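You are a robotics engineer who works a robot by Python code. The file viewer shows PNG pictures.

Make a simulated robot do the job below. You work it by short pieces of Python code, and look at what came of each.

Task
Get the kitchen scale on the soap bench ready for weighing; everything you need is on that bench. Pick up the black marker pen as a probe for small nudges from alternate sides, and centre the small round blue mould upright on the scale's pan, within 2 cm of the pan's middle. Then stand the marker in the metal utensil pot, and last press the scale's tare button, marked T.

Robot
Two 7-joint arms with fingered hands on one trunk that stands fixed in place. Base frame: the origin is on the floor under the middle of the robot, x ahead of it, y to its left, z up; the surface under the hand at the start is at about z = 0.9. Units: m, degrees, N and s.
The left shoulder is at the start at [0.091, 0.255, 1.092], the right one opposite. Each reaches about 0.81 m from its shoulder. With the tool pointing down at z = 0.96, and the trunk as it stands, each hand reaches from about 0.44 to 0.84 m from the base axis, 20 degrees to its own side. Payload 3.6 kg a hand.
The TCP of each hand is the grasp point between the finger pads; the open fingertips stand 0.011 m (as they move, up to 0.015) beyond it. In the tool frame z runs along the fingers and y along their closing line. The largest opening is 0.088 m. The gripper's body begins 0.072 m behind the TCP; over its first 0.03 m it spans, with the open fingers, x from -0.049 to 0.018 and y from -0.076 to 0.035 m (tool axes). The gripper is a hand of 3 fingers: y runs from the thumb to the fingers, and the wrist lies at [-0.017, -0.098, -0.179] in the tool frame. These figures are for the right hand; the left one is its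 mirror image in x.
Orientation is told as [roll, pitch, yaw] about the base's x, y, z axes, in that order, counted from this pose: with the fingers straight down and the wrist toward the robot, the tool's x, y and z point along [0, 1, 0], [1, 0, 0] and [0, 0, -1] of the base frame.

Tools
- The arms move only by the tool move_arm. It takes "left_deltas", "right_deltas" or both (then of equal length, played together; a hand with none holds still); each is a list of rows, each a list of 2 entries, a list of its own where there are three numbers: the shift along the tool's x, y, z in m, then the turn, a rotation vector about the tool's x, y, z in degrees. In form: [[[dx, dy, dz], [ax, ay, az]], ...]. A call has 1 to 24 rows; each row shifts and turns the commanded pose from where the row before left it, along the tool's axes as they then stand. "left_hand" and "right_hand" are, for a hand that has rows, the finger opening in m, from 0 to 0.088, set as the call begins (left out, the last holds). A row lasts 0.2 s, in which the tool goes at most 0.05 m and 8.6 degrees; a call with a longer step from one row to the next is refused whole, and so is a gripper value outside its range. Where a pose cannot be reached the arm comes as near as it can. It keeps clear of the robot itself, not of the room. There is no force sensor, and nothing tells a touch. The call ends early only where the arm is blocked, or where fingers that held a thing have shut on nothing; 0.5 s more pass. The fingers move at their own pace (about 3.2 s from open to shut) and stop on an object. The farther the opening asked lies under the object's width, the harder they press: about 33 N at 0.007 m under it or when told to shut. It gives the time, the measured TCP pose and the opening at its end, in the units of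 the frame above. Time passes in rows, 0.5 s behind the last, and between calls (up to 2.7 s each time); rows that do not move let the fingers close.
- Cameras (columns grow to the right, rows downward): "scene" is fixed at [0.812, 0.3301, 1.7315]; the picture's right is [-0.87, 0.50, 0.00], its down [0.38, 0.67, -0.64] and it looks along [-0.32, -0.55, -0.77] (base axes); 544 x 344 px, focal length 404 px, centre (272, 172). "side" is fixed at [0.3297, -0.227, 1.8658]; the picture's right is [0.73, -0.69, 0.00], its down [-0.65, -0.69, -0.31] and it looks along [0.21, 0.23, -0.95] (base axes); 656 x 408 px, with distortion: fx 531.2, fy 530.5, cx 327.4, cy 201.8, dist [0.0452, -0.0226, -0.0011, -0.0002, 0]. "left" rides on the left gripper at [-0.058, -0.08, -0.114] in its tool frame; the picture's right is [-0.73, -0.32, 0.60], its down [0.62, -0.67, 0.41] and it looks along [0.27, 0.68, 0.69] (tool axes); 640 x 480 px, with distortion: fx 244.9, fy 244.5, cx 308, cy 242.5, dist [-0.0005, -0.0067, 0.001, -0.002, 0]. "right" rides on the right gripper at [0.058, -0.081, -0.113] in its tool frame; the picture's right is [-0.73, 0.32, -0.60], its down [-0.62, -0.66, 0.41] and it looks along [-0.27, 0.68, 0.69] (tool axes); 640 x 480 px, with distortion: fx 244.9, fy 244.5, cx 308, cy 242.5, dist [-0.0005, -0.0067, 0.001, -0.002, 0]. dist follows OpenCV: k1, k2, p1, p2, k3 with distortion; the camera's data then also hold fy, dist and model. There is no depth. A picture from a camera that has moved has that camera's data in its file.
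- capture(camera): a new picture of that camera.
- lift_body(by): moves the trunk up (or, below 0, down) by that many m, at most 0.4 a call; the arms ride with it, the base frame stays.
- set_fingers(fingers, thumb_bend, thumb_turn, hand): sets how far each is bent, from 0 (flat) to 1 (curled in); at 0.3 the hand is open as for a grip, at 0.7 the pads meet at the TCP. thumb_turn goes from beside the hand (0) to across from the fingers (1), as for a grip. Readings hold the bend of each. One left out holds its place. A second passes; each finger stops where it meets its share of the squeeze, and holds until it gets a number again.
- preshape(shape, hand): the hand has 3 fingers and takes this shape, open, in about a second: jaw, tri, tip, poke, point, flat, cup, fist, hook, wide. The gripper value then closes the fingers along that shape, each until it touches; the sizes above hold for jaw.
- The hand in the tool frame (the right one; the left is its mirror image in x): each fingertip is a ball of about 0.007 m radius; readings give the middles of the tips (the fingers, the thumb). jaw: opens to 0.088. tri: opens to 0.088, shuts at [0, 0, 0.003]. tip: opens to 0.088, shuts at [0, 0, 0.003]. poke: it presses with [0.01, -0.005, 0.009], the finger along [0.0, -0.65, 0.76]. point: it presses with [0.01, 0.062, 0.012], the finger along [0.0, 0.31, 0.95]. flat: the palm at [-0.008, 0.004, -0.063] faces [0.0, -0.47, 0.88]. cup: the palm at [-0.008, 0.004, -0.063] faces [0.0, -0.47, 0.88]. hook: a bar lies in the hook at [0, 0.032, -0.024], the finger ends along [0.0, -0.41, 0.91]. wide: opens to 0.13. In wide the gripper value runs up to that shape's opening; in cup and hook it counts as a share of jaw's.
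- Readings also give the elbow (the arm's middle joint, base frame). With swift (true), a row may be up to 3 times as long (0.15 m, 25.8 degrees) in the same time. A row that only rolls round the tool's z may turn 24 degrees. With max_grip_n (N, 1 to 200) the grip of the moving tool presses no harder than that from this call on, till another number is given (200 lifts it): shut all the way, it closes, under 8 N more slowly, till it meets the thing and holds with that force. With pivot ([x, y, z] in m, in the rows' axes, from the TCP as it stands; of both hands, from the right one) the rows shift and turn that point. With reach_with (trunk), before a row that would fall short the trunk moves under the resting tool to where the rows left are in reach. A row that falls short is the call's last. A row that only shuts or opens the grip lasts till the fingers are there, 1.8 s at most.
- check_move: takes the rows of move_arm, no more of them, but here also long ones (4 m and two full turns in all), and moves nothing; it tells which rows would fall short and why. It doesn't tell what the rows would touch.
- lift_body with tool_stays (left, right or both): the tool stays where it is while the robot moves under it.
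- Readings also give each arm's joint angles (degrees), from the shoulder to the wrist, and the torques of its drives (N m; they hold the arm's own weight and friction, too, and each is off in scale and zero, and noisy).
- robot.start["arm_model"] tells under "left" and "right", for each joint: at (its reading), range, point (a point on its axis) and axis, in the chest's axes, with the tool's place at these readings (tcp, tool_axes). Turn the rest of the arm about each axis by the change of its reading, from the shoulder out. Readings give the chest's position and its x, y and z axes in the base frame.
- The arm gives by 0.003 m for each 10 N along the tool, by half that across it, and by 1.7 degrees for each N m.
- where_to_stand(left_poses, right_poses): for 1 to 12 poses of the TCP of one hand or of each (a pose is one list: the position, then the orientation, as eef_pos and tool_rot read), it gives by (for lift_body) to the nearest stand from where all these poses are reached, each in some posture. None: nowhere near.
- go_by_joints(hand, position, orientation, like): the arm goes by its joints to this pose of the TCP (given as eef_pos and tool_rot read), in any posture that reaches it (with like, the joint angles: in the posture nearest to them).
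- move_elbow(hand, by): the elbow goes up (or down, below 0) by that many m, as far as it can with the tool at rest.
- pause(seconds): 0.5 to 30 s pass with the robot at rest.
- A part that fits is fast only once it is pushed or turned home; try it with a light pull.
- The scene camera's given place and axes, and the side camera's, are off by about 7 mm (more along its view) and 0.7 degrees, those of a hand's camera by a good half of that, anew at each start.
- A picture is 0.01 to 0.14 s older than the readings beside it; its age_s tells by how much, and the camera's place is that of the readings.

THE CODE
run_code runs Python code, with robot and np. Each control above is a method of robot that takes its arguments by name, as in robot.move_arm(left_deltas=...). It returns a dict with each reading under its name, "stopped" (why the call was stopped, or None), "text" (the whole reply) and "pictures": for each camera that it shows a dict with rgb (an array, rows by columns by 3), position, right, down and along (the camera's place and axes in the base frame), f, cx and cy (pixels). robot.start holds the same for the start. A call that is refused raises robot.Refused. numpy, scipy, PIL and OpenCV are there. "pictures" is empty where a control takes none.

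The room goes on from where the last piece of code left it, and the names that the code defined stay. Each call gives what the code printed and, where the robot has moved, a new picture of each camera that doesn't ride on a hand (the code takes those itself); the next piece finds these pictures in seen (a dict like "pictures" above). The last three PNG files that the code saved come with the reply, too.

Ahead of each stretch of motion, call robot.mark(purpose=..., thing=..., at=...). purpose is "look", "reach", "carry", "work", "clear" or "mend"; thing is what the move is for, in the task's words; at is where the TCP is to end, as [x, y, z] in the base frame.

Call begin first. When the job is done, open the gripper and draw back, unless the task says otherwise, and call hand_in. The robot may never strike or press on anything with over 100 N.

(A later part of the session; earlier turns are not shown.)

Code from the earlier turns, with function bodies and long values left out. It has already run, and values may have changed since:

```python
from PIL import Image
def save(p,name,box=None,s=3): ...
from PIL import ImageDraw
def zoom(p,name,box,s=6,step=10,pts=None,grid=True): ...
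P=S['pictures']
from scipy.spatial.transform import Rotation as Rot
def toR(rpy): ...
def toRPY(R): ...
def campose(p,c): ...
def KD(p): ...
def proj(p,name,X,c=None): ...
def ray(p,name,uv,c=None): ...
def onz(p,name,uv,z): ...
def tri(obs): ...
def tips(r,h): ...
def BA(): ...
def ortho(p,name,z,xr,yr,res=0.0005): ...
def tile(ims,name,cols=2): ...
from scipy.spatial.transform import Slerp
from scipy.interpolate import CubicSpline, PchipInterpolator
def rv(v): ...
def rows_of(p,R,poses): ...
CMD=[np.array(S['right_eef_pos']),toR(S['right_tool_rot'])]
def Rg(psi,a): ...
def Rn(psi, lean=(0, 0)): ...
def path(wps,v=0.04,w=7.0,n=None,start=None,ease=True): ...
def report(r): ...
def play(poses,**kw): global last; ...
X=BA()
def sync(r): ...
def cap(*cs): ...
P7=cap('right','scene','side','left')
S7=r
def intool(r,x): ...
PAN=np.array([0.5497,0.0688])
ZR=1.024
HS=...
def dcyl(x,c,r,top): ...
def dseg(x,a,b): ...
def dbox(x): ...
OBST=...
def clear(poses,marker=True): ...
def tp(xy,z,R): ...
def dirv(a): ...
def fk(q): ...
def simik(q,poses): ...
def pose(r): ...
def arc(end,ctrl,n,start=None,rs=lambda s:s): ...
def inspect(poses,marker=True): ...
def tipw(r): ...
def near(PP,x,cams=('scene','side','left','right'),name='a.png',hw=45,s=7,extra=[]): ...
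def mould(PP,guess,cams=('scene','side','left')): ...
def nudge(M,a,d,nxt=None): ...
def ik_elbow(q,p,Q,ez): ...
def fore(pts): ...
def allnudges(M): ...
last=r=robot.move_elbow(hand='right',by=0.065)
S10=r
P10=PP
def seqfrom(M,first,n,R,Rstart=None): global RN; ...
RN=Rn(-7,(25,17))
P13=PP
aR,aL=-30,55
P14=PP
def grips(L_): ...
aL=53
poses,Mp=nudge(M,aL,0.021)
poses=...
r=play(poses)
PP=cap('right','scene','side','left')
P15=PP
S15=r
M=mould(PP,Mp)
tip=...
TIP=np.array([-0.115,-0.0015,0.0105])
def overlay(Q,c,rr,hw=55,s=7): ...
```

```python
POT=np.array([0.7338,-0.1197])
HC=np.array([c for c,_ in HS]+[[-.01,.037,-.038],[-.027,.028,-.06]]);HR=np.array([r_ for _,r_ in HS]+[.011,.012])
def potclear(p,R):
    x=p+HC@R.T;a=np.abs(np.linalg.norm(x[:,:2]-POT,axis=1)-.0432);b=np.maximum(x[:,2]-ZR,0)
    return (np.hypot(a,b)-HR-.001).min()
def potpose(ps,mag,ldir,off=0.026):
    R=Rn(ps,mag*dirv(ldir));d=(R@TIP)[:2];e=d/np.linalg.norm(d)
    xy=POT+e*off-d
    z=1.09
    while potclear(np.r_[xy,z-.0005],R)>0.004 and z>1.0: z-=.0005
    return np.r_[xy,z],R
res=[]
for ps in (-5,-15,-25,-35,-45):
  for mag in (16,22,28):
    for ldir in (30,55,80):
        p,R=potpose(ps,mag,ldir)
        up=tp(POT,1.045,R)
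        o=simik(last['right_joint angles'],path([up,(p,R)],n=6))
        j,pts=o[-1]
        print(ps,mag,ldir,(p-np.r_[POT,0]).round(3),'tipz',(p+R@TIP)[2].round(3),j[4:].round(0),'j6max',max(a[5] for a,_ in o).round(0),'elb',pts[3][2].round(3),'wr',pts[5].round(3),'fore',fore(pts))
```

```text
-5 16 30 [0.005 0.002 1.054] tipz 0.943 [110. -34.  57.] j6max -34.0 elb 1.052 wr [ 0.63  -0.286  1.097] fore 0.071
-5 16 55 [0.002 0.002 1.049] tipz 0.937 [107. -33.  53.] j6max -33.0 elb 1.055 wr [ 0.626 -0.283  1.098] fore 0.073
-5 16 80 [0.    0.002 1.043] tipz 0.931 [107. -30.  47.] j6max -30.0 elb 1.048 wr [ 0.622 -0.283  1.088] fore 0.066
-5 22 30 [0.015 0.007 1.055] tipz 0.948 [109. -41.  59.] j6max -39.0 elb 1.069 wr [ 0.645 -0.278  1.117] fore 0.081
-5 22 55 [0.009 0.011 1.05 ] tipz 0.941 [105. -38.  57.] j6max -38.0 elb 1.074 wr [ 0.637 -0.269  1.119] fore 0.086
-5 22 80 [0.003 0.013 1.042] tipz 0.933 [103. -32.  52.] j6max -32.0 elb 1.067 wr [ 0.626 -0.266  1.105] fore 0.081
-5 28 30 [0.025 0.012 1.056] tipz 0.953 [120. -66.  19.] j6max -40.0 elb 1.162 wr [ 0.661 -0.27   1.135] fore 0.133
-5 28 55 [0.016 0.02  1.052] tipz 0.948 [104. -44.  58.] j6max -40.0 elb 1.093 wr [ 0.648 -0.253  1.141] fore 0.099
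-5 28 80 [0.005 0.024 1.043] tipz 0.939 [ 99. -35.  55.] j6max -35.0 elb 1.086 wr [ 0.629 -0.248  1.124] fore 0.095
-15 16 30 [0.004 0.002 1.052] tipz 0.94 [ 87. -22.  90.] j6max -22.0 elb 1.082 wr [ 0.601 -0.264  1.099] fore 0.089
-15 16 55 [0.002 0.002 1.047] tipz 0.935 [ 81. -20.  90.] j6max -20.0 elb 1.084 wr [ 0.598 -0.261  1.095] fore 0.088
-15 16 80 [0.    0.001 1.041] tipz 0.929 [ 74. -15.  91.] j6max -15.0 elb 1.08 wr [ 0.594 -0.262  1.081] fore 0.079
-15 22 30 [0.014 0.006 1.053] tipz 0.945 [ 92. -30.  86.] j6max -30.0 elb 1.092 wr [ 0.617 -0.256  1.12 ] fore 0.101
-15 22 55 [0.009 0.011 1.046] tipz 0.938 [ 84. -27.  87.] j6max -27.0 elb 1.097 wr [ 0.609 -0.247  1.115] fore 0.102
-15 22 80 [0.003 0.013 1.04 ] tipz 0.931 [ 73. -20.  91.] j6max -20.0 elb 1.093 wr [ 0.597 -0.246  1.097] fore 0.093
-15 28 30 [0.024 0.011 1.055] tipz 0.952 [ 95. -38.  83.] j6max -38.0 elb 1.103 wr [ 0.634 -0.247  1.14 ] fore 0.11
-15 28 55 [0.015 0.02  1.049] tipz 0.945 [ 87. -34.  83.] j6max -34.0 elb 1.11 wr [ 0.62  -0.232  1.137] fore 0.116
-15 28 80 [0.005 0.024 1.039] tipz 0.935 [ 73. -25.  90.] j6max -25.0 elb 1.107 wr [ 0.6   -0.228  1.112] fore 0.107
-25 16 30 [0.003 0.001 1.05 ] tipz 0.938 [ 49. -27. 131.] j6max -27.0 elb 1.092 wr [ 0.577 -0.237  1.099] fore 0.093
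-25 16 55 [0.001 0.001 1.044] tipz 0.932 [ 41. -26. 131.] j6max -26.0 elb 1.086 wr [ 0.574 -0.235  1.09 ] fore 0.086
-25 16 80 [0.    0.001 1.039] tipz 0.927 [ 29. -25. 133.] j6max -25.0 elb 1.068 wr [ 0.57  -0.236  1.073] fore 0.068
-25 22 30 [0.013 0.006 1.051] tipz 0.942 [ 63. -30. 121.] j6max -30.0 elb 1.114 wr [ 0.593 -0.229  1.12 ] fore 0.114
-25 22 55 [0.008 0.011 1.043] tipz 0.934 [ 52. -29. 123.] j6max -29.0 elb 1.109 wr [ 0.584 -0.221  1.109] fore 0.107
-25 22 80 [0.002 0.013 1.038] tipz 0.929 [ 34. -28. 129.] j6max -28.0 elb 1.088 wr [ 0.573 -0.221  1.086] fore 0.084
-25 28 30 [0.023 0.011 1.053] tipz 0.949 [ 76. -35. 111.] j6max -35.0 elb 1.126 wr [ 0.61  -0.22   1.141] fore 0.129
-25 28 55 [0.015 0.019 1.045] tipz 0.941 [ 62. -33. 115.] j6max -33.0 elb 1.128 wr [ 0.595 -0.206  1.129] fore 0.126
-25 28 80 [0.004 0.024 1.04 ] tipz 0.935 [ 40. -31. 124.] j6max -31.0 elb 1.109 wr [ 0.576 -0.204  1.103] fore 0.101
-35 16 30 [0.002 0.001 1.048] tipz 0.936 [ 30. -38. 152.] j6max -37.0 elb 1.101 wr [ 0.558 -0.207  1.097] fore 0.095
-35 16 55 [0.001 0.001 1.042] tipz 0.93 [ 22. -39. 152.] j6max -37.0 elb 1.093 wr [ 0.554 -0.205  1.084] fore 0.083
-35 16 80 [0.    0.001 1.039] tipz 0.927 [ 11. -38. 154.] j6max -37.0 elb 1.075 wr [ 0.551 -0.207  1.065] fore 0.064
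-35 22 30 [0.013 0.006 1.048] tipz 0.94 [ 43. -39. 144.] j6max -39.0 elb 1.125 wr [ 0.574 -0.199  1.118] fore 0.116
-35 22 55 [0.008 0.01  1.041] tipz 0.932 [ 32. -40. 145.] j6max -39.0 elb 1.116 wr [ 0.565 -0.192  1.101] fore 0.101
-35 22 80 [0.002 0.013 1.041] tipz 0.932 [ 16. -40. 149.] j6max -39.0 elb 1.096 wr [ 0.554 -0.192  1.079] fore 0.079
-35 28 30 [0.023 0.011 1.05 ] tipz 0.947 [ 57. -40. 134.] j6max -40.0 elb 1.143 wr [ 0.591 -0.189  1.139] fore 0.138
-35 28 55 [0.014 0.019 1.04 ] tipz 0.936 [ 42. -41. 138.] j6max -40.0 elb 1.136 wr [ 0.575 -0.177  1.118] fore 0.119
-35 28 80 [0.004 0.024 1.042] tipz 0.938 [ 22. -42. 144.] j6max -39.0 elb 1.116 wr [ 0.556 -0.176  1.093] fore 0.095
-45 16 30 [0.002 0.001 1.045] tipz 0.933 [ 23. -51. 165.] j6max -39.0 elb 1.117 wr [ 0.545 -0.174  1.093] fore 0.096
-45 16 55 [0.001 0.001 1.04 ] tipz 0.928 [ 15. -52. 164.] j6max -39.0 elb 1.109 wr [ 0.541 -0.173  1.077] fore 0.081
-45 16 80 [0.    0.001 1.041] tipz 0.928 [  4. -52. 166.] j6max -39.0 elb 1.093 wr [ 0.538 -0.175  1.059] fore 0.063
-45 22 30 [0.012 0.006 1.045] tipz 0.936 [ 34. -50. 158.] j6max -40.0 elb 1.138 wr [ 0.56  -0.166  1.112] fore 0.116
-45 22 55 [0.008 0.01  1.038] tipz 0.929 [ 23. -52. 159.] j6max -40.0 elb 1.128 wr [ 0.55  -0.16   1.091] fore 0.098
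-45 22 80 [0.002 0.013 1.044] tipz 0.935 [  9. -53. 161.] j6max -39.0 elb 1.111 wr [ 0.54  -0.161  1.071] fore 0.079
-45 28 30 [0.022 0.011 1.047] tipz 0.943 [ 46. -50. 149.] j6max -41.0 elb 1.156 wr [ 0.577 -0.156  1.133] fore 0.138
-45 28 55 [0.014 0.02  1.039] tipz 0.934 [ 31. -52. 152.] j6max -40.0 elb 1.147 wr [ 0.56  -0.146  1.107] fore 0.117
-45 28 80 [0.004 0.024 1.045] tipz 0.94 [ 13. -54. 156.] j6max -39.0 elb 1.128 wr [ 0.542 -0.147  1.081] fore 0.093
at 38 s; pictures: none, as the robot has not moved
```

```python
noz=tri([(P['scene'],'scene',(86,196)),(P['side'],'side',(570,91)),(P['right'],'right',(320.5,120))]);print(noz)
OBST['noz']=lambda x:np.linalg.norm(x-noz)-.02
def potwall(x):
    return np.hypot(abs(np.linalg.norm(x[:2]-POT)-.0425),max(x[2]-ZR,0))-.0015
OBST['pot']=potwall
pF,RP=potpose(-25,22,58);tF=pF+RP@TIP;print(pF,tF)
sync(last)
t0=CMD[0]+CMD[1]@TIP
tw=np.array([t0,[0.640,0.035,1.015],[0.690,-0.060,1.052],[0.724,-0.116,1.048],[0.730,-0.126,1.015],tF+[.001,.002,.008]])
s=np.r_[0,np.cumsum(np.linalg.norm(np.diff(tw,axis=0),axis=1)/np.array([1.3,1.3,1,.7,.8]))]
n=18;sp=np.ones(n);sp[0]=.45;sp[1]=.85;sp[-1]=.35;sp[-2]=.75;ss=np.minimum(np.cumsum(sp)/sp.sum(),1)*s[-1]
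sl=Slerp([0,1],Rot.from_matrix([CMD[1],RP]))
poses=[tp(t[:2],t[2],sl(min(a/s[3],1)).as_matrix()) for a,t in zip(ss,PchipInterpolator(s,tw)(ss))]
inspect(poses)
print(robot.check_move(right_deltas=rows_of(*CMD,poses))['text'])
```

```text
[ 0.8699 -0.1913  1.1592]
[ 0.7414 -0.1088  1.042 ] [ 0.7189 -0.141   0.9334]
rows 18 0.029471193467311085 2.445662009179058
{'pot': (0.01, 17, 7), 'jug': (0.091, 1, 9), 'box': (0.043, 17, 12), 'left': (0.061, 0, 19), 'lye': (0.112, 14, 8), 'spray': (0.066, 13, 8), 'pan': (0.022, 17, 22), 'noz': (0.076, 12, 8)}
[0.662 0.119 1.078] [0.614 0.091 0.977] [111.   9. -91.  71.  78. -38. 120.] [ 0.399 -0.274  1.147] 0.148
[0.668 0.101 1.094] [0.622 0.073 0.991] [112.  11. -91.  73.  77. -39. 120.] [ 0.397 -0.286  1.155] 0.157
[0.676 0.079 1.11 ] [0.633 0.05  1.006] [114.  14. -91.  74.  77. -39. 119.] [ 0.393 -0.3    1.163] 0.165
[0.684 0.056 1.123] [0.644 0.027 1.019] [115.  16. -91.  74.  77. -40. 118.] [ 0.389 -0.314  1.169] 0.172
[0.694 0.032 1.137] [0.656 0.003 1.032] [116.  19. -91.  75.  77. -40. 116.] [ 0.385 -0.327  1.174] 0.178
[0.704 0.007 1.149] [ 0.669 -0.022  1.043] [117.  21. -91.  74.  77. -40. 114.] [ 0.381 -0.339  1.178] 0.183
[ 0.715 -0.016  1.157] [ 0.682 -0.046  1.051] [118.  23. -91.  74.  77. -40. 112.] [ 0.377 -0.349  1.179] 0.186
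[ 0.724 -0.038  1.159] [ 0.695 -0.068  1.052] [118.  25. -91.  74.  75. -39. 111.] [ 0.374 -0.359  1.178] 0.186
[ 0.735 -0.06   1.159] [ 0.709 -0.091  1.051] [117.  27. -92.  73.  74. -38. 110.] [ 0.372 -0.368  1.175] 0.184
[ 0.744 -0.078  1.158] [ 0.72  -0.11   1.049] [117.  28. -92.  73.  72. -36. 110.] [ 0.369 -0.375  1.173] 0.182
[ 0.748 -0.086  1.154] [ 0.726 -0.119  1.045] [117.  29. -93.  73.  70. -35. 111.] [ 0.368 -0.379  1.17 ] 0.179
[ 0.751 -0.091  1.139] [ 0.729 -0.123  1.03 ] [115.  29. -93.  73.  68. -34. 112.] [ 0.369 -0.382  1.162] 0.17
[ 0.753 -0.094  1.121] [ 0.73  -0.127  1.013] [113.  30. -94.  74.  66. -32. 113.] [ 0.369 -0.386  1.154] 0.16
[ 0.752 -0.098  1.105] [ 0.729 -0.13   0.996] [112.  31. -94.  76.  63. -31. 115.] [ 0.368 -0.391  1.146] 0.151
[ 0.75  -0.101  1.088] [ 0.728 -0.133  0.979] [110.  32. -94.  77.  60. -30. 118.] [ 0.368 -0.396  1.137] 0.14
[ 0.748 -0.104  1.07 ] [ 0.725 -0.136  0.962] [108.  33. -94.  79.  56. -30. 120.] [ 0.366 -0.401  1.127] 0.128
[ 0.744 -0.106  1.057] [ 0.722 -0.138  0.948] [106.  34. -94.  80.  53. -29. 122.] [ 0.365 -0.405  1.119] 0.118
[ 0.742 -0.107  1.05 ] [ 0.72  -0.139  0.941] [106.  35. -94.  81.  51. -29. 124.] [ 0.364 -0.407  1.114] 0.112
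every row is in reach
right fingertips at the last pose, as now bent (base frame): [[0.756, -0.105, 1.057], [0.752, -0.112, 1.039], [0.727, -0.096, 1.049]]
at 38 s; pictures: scene, side
```

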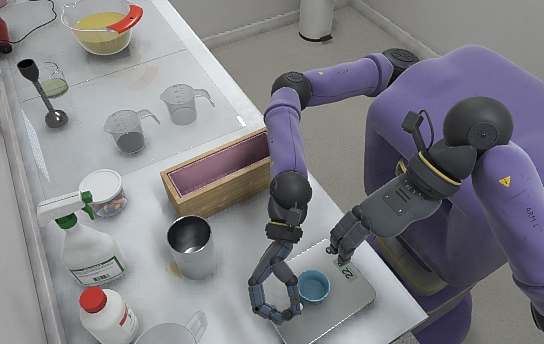

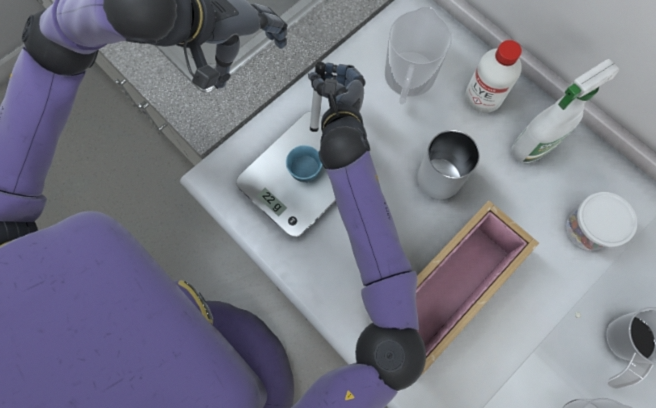

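```python
robot.mark(purpose='carry',thing='black marker pen',at=pF.tolist())
r=play(poses)
if r['stopped']: CMD[:]=pose(r)
PP=cap('right','scene','side','left');P16=PP;S16=r
print(tipw(r),potclear(*pose(r)))
th=np.linspace(0,2*np.pi,24,endpoint=False);ring=np.c_[POT+.043*np.c_[np.cos(th),np.sin(th)],np.full(24,ZR)]
near(PP,np.r_[POT,ZR],cams=('scene','side','left'),hw=55,s=6,extra=list(ring)+[tipw(r)])
zoom(PP['right'],'b.png',(150,130,520,470),3,pts=proj(PP['right'],'right',ring),grid=False)
```

```text
stopped None t 41.6
right_eef_pos [0.7418, -0.1073, 1.0509]
right_tool_rot [65.0, 2.8, -25.6]
right_width 0.0134
right_fingertips [[0.0106, 0.0121, 0.0033], [-0.01, 0.0119, 0.0024], [-0.0004, -0.018, 0.0033]]
right_joint angles [106.2, 35.2, -93.9, 82.6, 50.9, -30.0, 124.4]
right_joint torques [16.06, -0.55, 6.49, -0.41, -0.17, 0.54, -0.02]
right_elbow [0.3614, -0.4111, 1.1162]
left_eef_pos [0.5349, 0.1436, 1.2318]
cmd [ 0.7424 -0.1068  1.05  ] [ 65.1485   2.6166 -25.5052]
[ 0.7188 -0.1396  0.9424] 0.011601574669905117
scene [188.4 233.5]
side [453.4 153.1]
left [478.5 117.1]
at 42 s; pictures: scene, side, a.png, b.png
```

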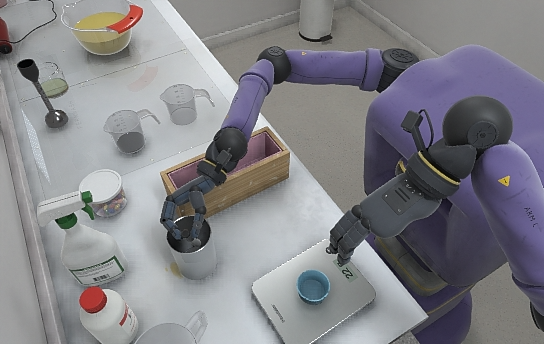

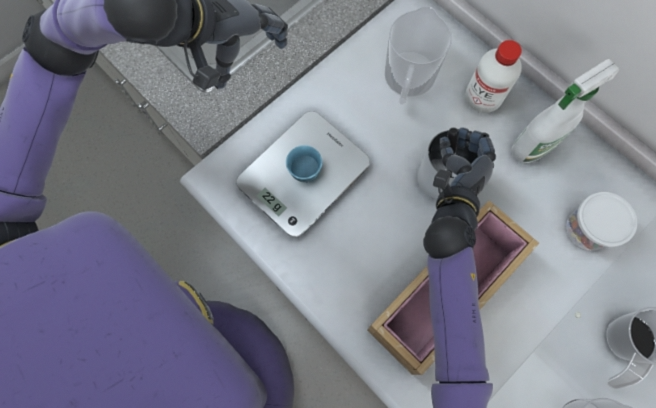

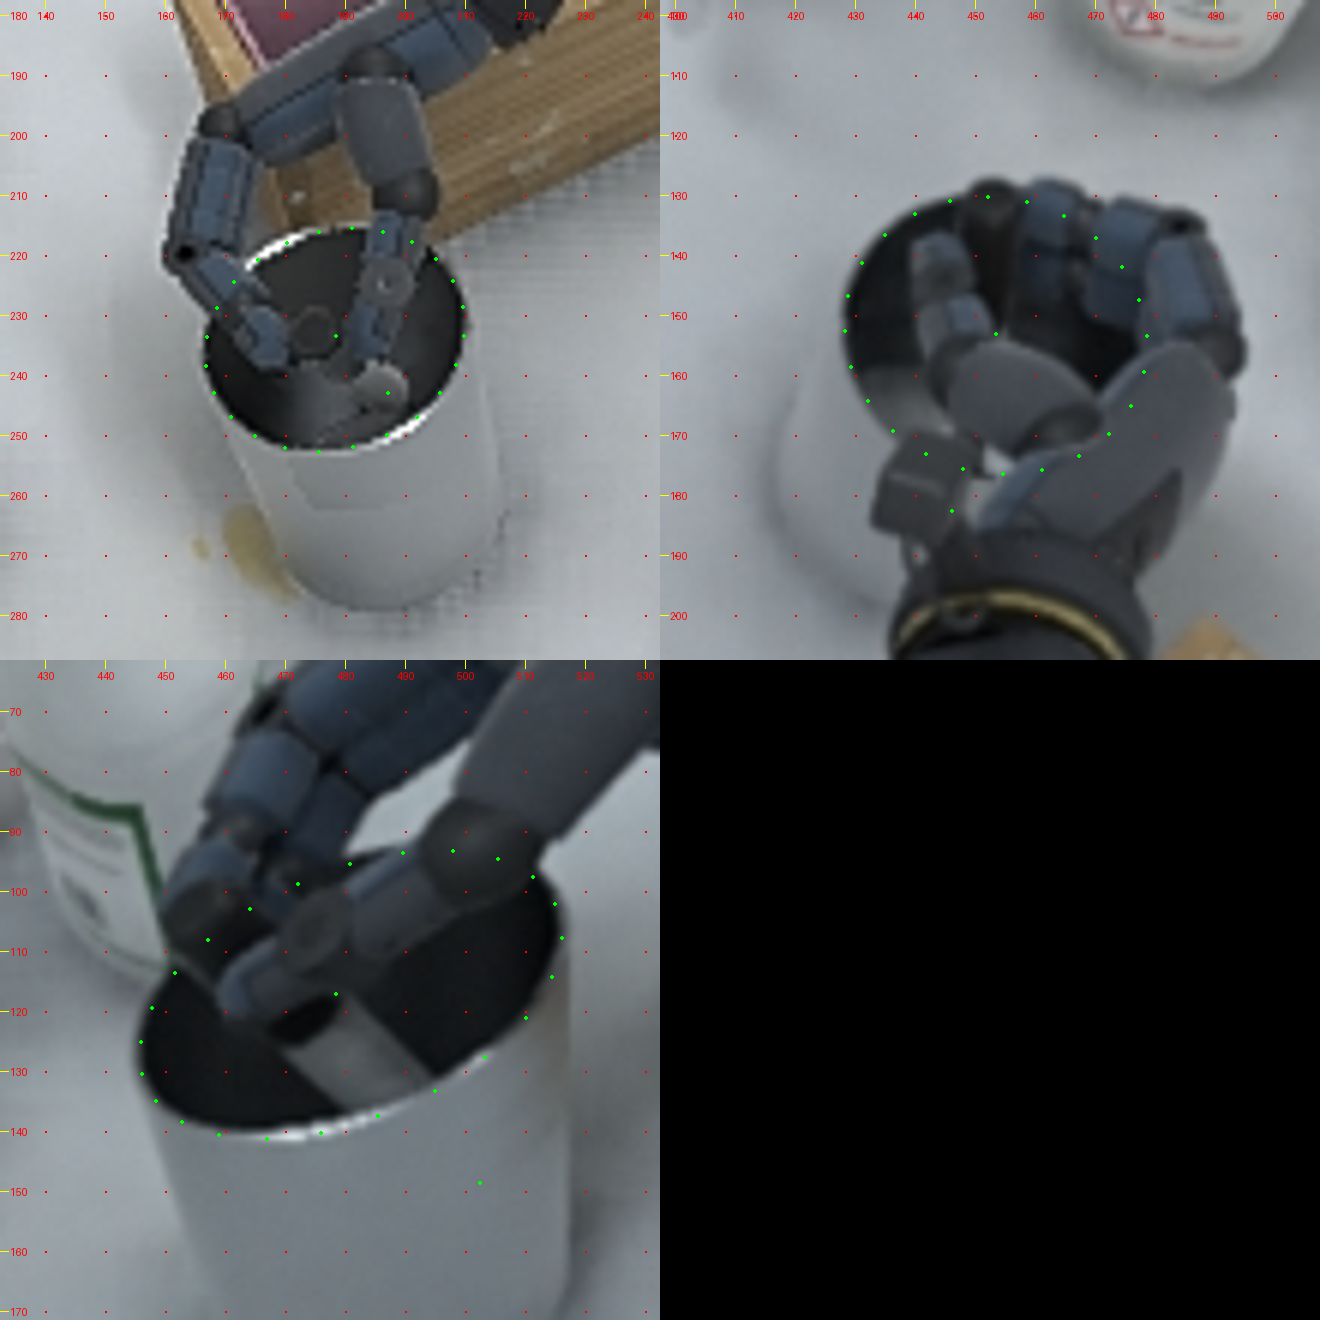

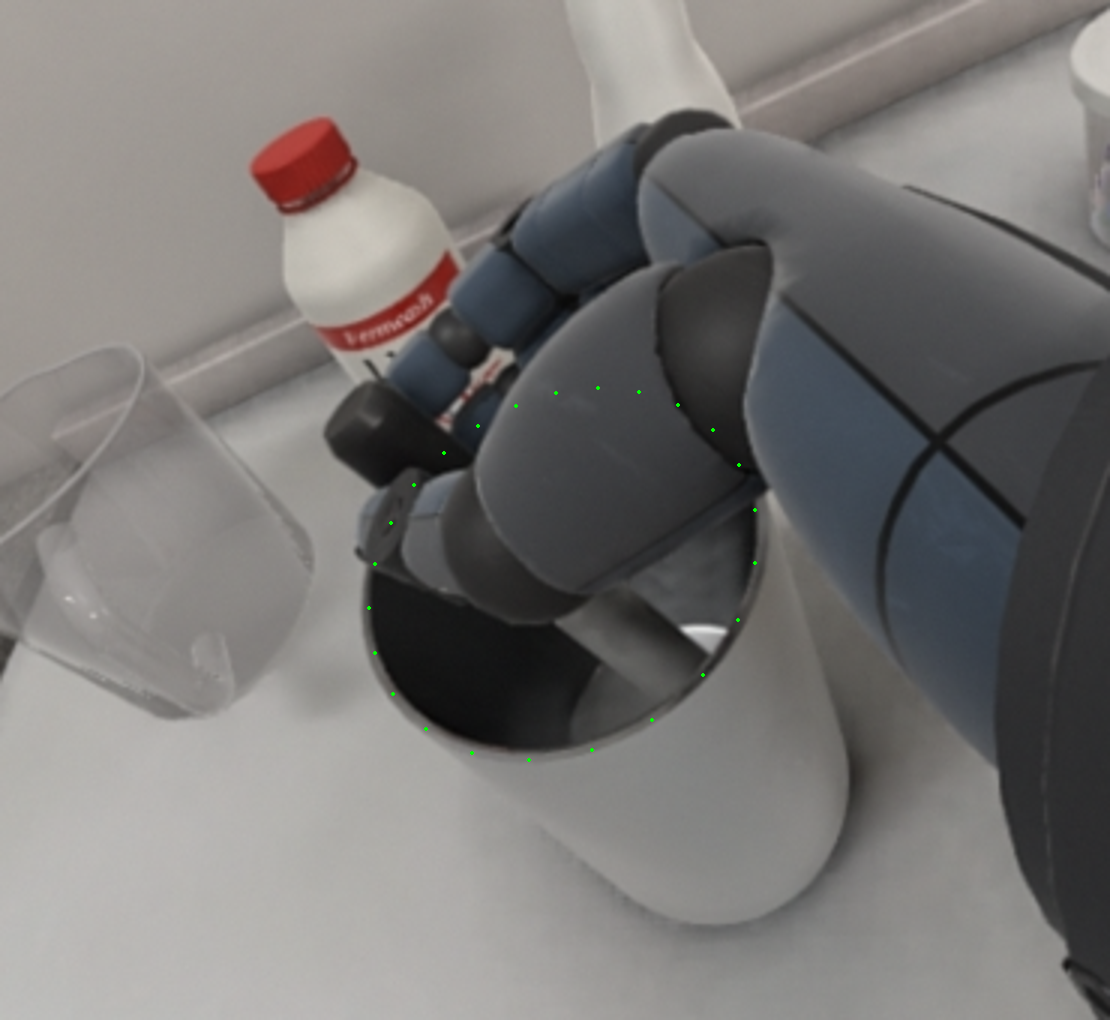

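```python
sync(r)
q=CMD[0]+[-0.0035,0.0,-0.0108];print(potclear(q,CMD[1]),np.linalg.norm((q+CMD[1]@TIP)[:2]-POT))
robot.mark(purpose='carry',thing='black marker pen',at=q.tolist())
r=play(path([(q,CMD[1])],n=2))
if not r['stopped']:
    robot.mark(purpose='clear',thing='black marker pen',at=q.tolist())
    r=play([(CMD[0].copy(),CMD[1].copy())],right_hand=0.028)
PP=cap('right','scene','side','left');P17=PP;S17=r
near(PP,np.r_[POT,ZR],cams=('scene','side','left'),hw=55,s=6,extra=list(ring))
zoom(PP['right'],'b.png',(150,130,520,470),3,pts=proj(PP['right'],'right',ring),grid=False)
```

```text
0.0014515825221772484 0.026815713704157917
stopped None t 43.0
right_eef_pos [0.7387, -0.1054, 1.0398]
right_tool_rot [65.0, 3.0, -25.6]
right_width 0.0134
right_fingertips [[0.0106, 0.0121, 0.0033], [-0.01, 0.0119, 0.0024], [-0.0004, -0.018, 0.0033]]
right_joint angles [104.4, 35.6, -93.0, 83.8, 47.9, -30.3, 126.2]
right_joint torques [15.71, -0.73, 6.83, -0.38, -0.33, 0.44, 0.08]
right_elbow [0.3595, -0.412, 1.1087]
left_eef_pos [0.5349, 0.1436, 1.2318]
cmd [ 0.7383 -0.1073  1.0401] [ 65.1485   2.6166 -25.5052]
stopped None t 44.2
right_eef_pos [0.7388, -0.1057, 1.0399]
right_tool_rot [65.0, 2.9, -25.5]
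right_width 0.026
right_fingertips [[0.01, 0.0224, 0.0033], [-0.0092, 0.0216, 0.0028], [-0.0004, -0.0229, 0.002]]
right_joint angles [104.4, 35.6, -93.0, 83.8, 47.9, -30.3, 126.2]
right_joint torques [15.41, -0.23, 6.68, -0.08, -0.26, 0.5, 0.02]
right_elbow [0.3578, -0.4119, 1.1068]
left_eef_pos [0.5348, 0.1436, 1.2318]
cmd [ 0.7383 -0.1073  1.0401] [ 65.1485   2.6166 -25.5052]
scene [188.4 233.5]
side [453.4 153.1]
left [478.5 117.1]
at 44 s; pictures: scene, side, a.png, b.png
```

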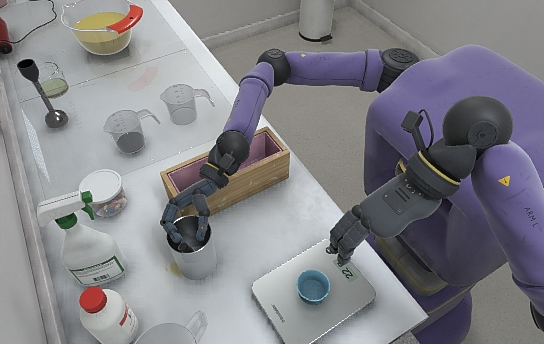

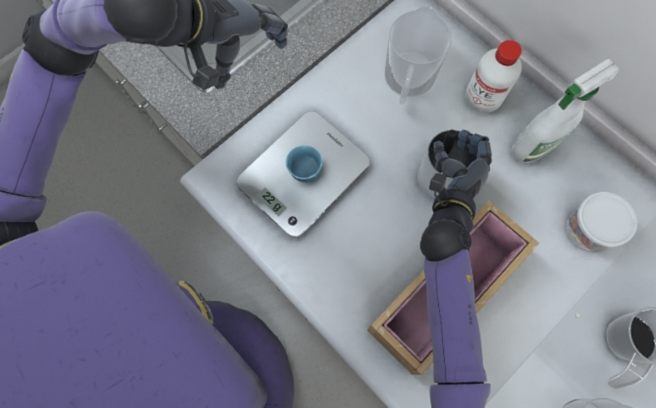

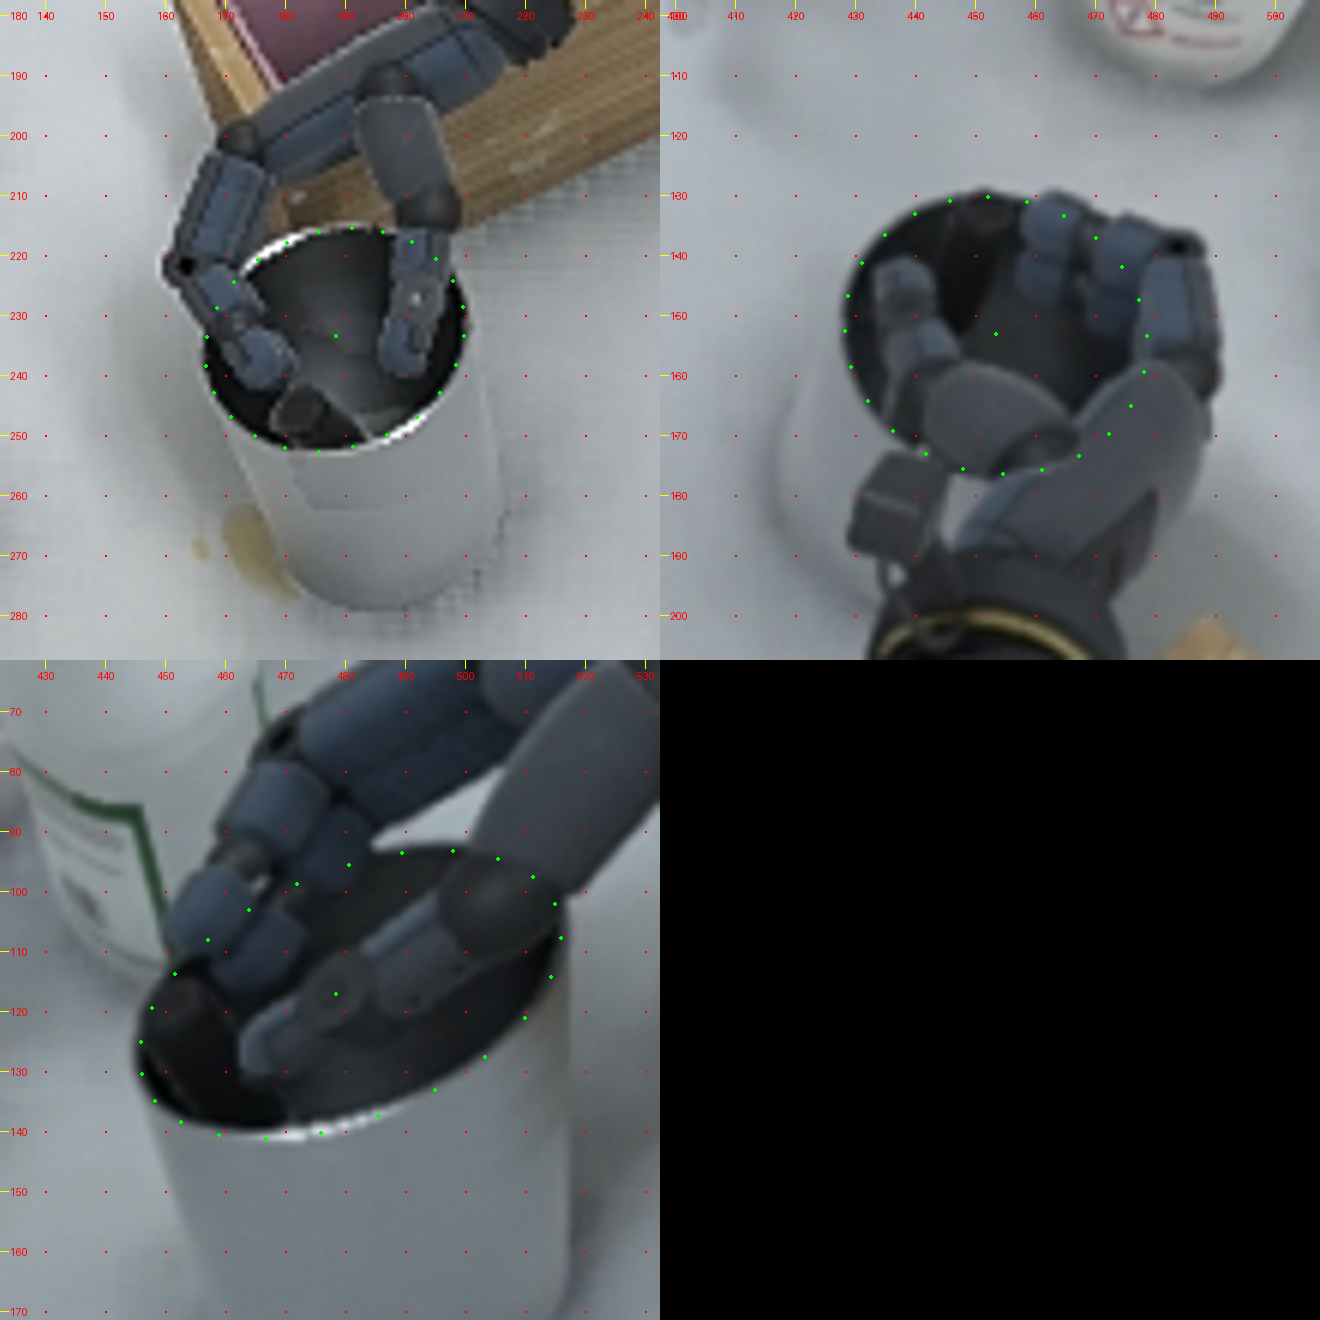

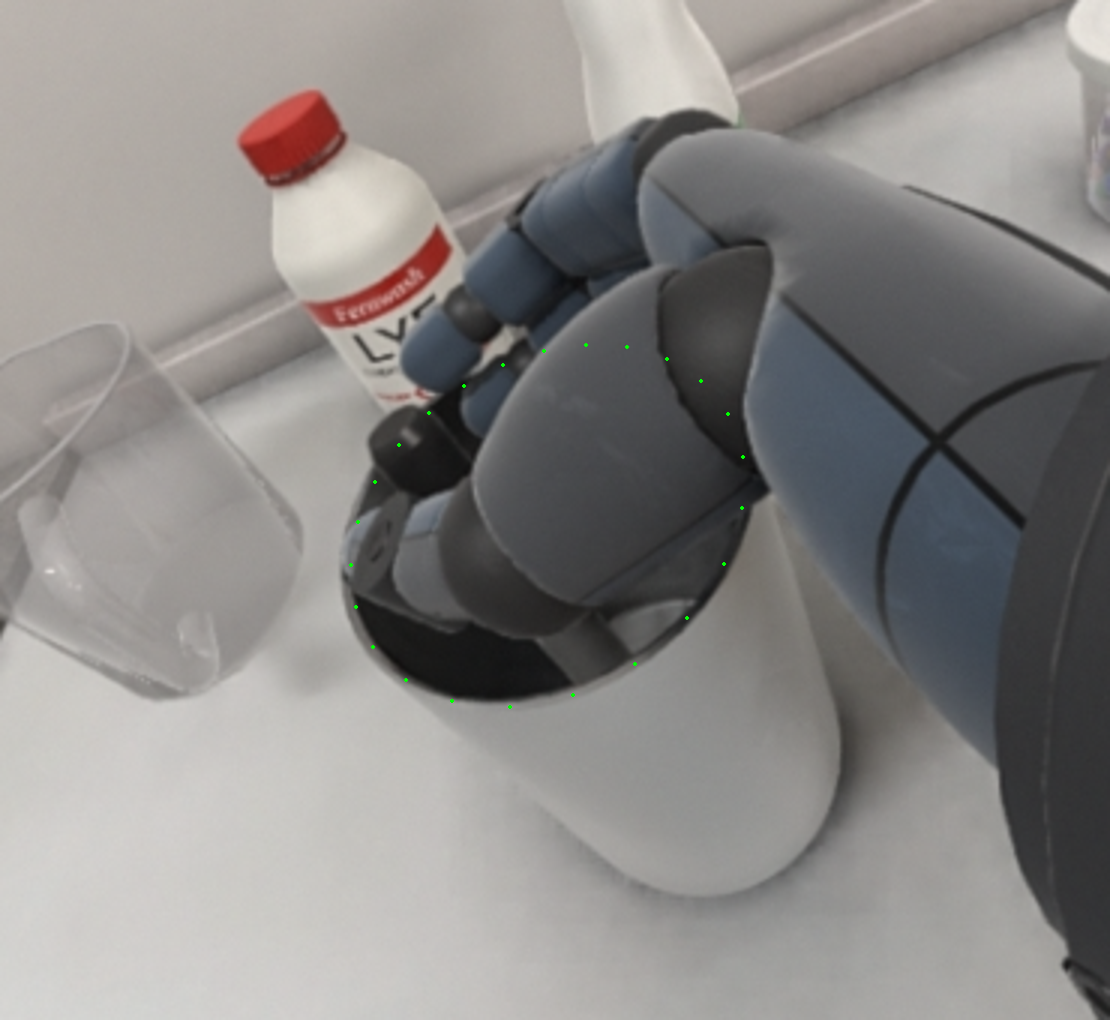

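```python
sync(r)
RT=toR([0,0,10])@rv([-8,0,0]);print(RT@[0,-.65,.76])
FT=np.array([0.01,-0.0005,0.0037])
T=X['T'].copy()
hov=T+[0,0,0.0075+0.035]-RT@FT
poses=arc((hov,RT),[CMD[0]+[-0.01,0,0.11],(0.52,-0.02,1.10)],15,rs=lambda s:max(0,(s-0.05)/0.9))
o=simik(r['right_joint angles'],poses)
for (q,Q),(j,pts) in zip(poses,o): print(q.round(3),j.round(0),pts[3].round(3),fore(pts),round(potclear(q,Q),3))
rows=rows_of(*CMD,poses);print(max(np.linalg.norm(a[0]) for a in rows),max(np.linalg.norm(a[1]) for a in rows),clear(poses,False))
print(robot.check_move(right_deltas=rows)['text'])
```

```text
[-0.5297 -0.0934 -0.8431]
[ 0.737 -0.105  1.05 ] [105.  35. -93.  83.  50. -30. 125.] [ 0.362 -0.41   1.114] 0.112 0.01
[ 0.731 -0.103  1.067] [110.  35. -95.  83.  56. -32. 119.] [ 0.36  -0.41   1.132] 0.133 0.029
[ 0.718 -0.099  1.083] [114.  35. -97.  85.  62. -35. 112.] [ 0.357 -0.409  1.152] 0.154 0.045
[ 0.701 -0.092  1.093] [118.  35. -98.  87.  65. -39. 106.] [ 0.353 -0.409  1.168] 0.172 0.052
[ 0.68  -0.084  1.099] [121.  35. -99.  91.  67. -43. 103.] [ 0.349 -0.409  1.182] 0.188 0.057
[ 0.656 -0.075  1.1  ] [ 124.   35. -100.   95.   68.  -47.  101.] [ 0.345 -0.407  1.194] 0.2 0.066
[ 0.63  -0.065  1.097] [ 126.   34. -101.   99.   68.  -51.  100.] [ 0.342 -0.405  1.206] 0.21 0.077
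[ 0.603 -0.054  1.089] [ 128.   33. -102.  104.   68.  -55.   99.] [ 0.34  -0.4    1.216] 0.216 0.089
[ 0.576 -0.043  1.078] [ 130.   31. -103.  108.   68.  -58.  100.] [ 0.34  -0.392  1.226] 0.219 0.102
[ 0.55  -0.032  1.063] [ 131.   29. -103.  112.   68.  -62.  100.] [ 0.341 -0.38   1.234] 0.219 0.119
[ 0.525 -0.022  1.044] [ 132.   26. -105.  116.   67.  -65.  101.] [ 0.345 -0.365  1.24 ] 0.219 0.138
[ 0.503 -0.013  1.022] [ 133.   22. -106.  118.   66.  -68.  102.] [ 0.35  -0.346  1.245] 0.217 0.158
[ 0.485 -0.006  0.997] [ 132.   18. -108.  120.   65.  -71.  102.] [ 0.356 -0.324  1.245] 0.214 0.178
[ 0.473 -0.001  0.976] [ 131.   15. -109.  122.   63.  -72.  105.] [ 0.362 -0.31   1.241] 0.207 0.191
[0.469 0.001 0.965] [ 130.   14. -110.  122.   62.  -72.  107.] [ 0.365 -0.305  1.237] 0.201 0.196
0.032532259363813744 6.005344604354746 {'pot': (0.01, 0, 12), 'jug': (0.13, 0, 2), 'box': (0.044, 0, 12), 'left': (0.127, 9, 19), 'lye': (0.121, 0, 8), 'spray': (0.076, 0, 8), 'pan': (0.032, 14, 2), 'noz': (0.109, 1, 8)}
every row is in reach
right fingertips at the last pose, as now bent (base frame): [[0.489, 0.014, 0.964], [0.493, -0.006, 0.964], [0.447, -0.004, 0.958]]
at 44 s; pictures: scene, side
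```

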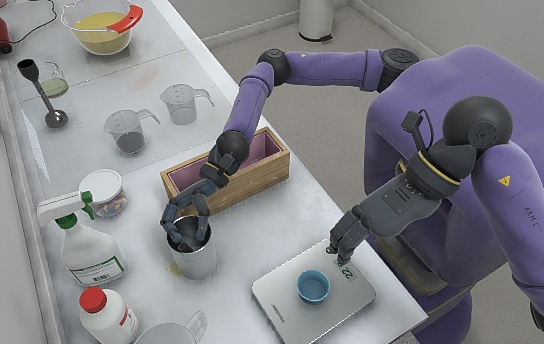

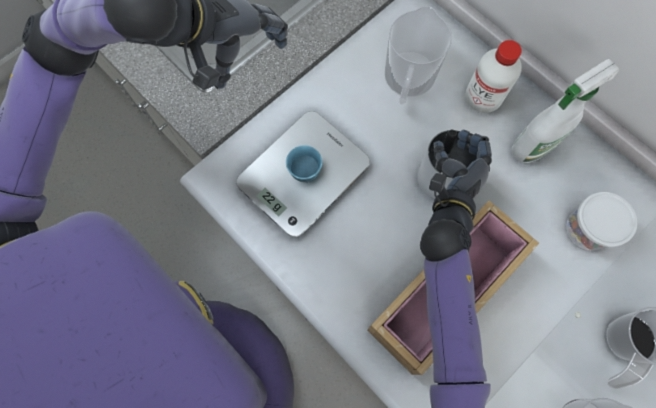

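```python
robot.mark(purpose='reach',thing="scale's tare button",at=hov.tolist())
r=play(poses,max_grip_n=200)
if not r['stopped']:
    last=r=robot.preshape(shape='poke',hand='right');report(r)
PP=cap('right','scene','side','left');P18=PP;S18=r
ft=tips(r,'right');print(ft)
near(PP,T,hw=70,s=5,extra=list(ft))
save(PP['right'],'b.png',None,1.5)
```

```text
stopped None t 48.3
right_eef_pos [0.4693, 0.0011, 0.9642]
right_tool_rot [0.0, -7.9, 10.0]
right_width 0.026
right_fingertips [[0.01, 0.0224, 0.0033], [-0.0092, 0.0216, 0.0028], [-0.0004, -0.0229, 0.002]]
right_joint angles [131.6, 14.0, -110.3, 122.9, 62.4, -71.9, 107.5]
right_joint torques [11.28, 1.64, 4.95, -2.09, -0.51, -0.06, 0.04]
right_elbow [0.3625, -0.3074, 1.2434]
left_eef_pos [0.5352, 0.1442, 1.2334]
cmd [0.4691 0.0007 0.9653] [-0. -8. 10.]
stopped None t 49.9
right_eef_pos [0.4693, 0.0011, 0.9642]
right_tool_rot [0.0, -8.0, 10.0]
right_width 0.0
right_fingertips [[0.0105, 0.0032, 0.0052], [-0.0099, 0.0036, 0.0057], [0.028, 0.0447, -0.0355]]
right_joint angles [131.6, 14.0, -110.3, 122.9, 62.4, -71.9, 107.5]
right_joint torques [11.69, 1.21, 5.15, -1.93, -0.45, -0.09, 0.06]
right_elbow [0.3625, -0.3074, 1.2434]
left_eef_pos [0.5352, 0.1442, 1.2334]
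cmd [0.4691 0.0007 0.9653] [-0. -8. 10.]
[[ 0.4713  0.0121  0.9595]
 [ 0.4753 -0.0079  0.9591]
 [ 0.5032  0.0355  1.0056]]
scene [328.9 249.5]
side [292.2 220.4]
left [563.9 339.3]
right [244.  298.5]
at 50 s; pictures: scene, side, a.png, b.png
```

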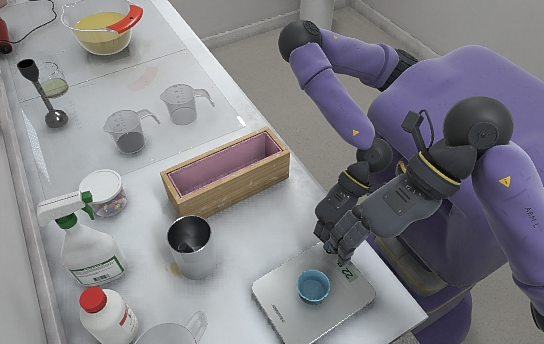

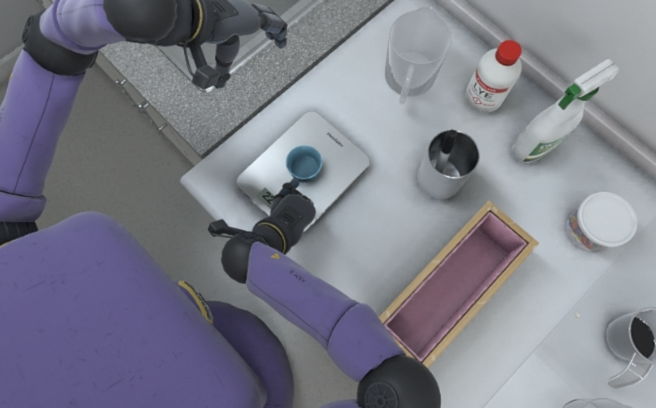

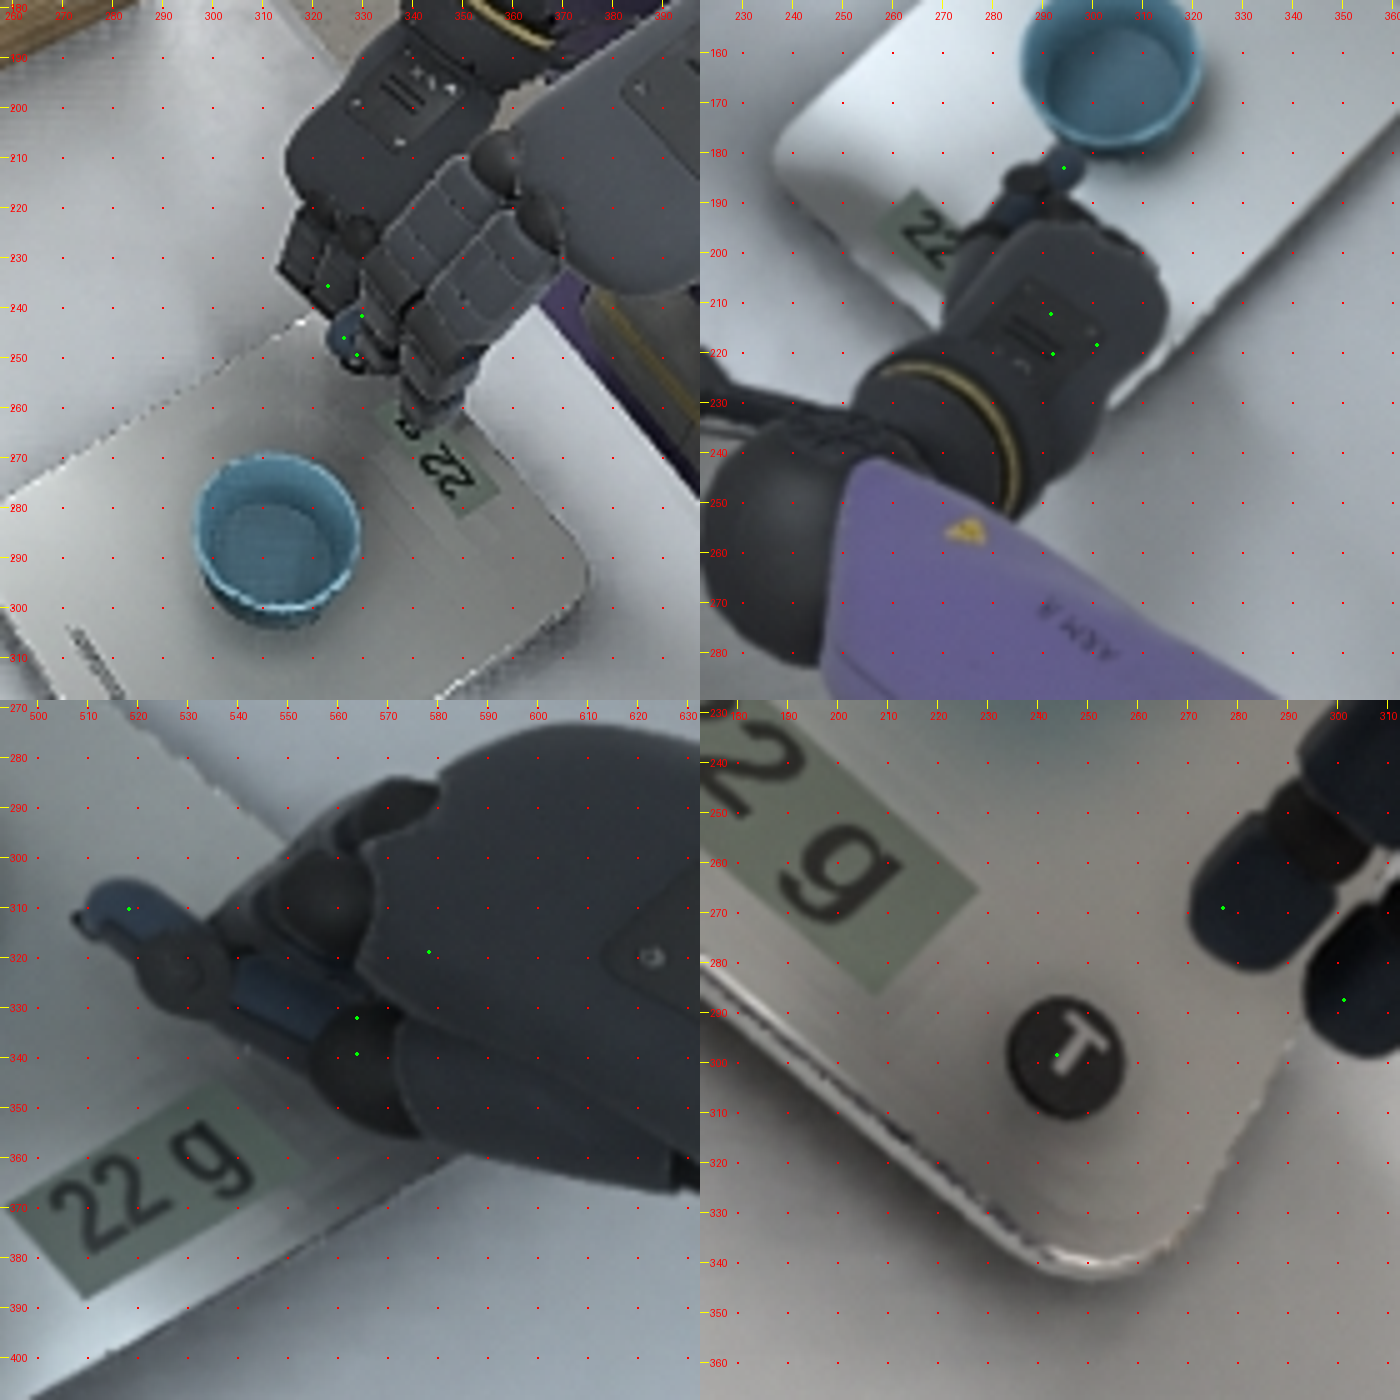

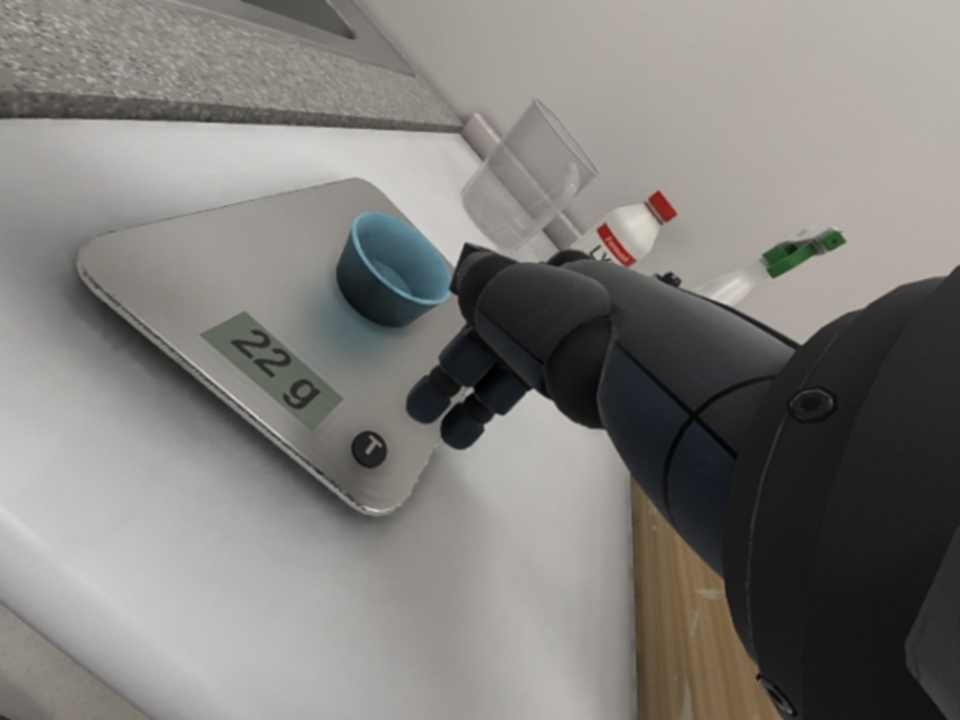

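```python
sync(r)
FT=np.array([0.0101,0.002,0.0042])
RT2=toR([0,0,10])@rv([-10,0,0])@rv([0,-20,0])
def fp(z,R=RT2): return (np.r_[T[:2]+[0.0003,-0.001],z]-R@FT,R)
end=fp(0.9265)
th_=end[0]+RT2@[0.028,0.0447,-0.0355];print('thumb',th_,np.linalg.norm(th_[:2]-M),'middle',end[0]+RT2@[-.01,.002,.0045],'cam',end[0]+RT2@[.058,-.081,-.113])
poses=path([fp(0.940)],n=4,ease=False)+[fp(0.934),fp(0.930),fp(0.928),end]
robot.mark(purpose='work',thing="scale's tare button",at=end[0].tolist())
r=play(poses)
PP=cap('right','scene','side','left');P19=PP;S19=r
ft=tips(r,'right');print(ft)
zoom(PP['right'],'a.png',(130,110,380,360),5,pts=proj(PP['right'],'right',np.array([T]+list(ft))),grid=False)
```

```text
thumb [0.4985 0.0458 0.9646] 0.06270261899812409 middle [ 0.4699 -0.0094  0.933 ] cam [0.3564 0.0763 1.0044]
stopped None t 52.0
right_eef_pos [0.4663, 0.0006, 0.9344]
right_tool_rot [-19.9, -10.1, 10.2]
right_width 0.0
right_fingertips [[0.0097, 0.0001, 0.003], [-0.0089, 0.0003, 0.0024], [0.028, 0.0447, -0.0355]]
right_joint angles [129.9, -0.4, -113.3, 116.7, 64.9, -87.3, 104.6]
right_joint torques [10.28, 1.4, 3.97, -1.36, -0.31, -0.05, 0.14]
right_elbow [0.37, -0.224, 1.2343]
left_eef_pos [0.5352, 0.1446, 1.2334]
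cmd [0.4659 0.001  0.9334] [-20. -10.  10.]
[[ 0.466   0.0088  0.9284]
 [ 0.4681 -0.0084  0.9352]
 [ 0.4987  0.0455  0.9657]]
at 52 s; pictures: scene, side, a.png
```

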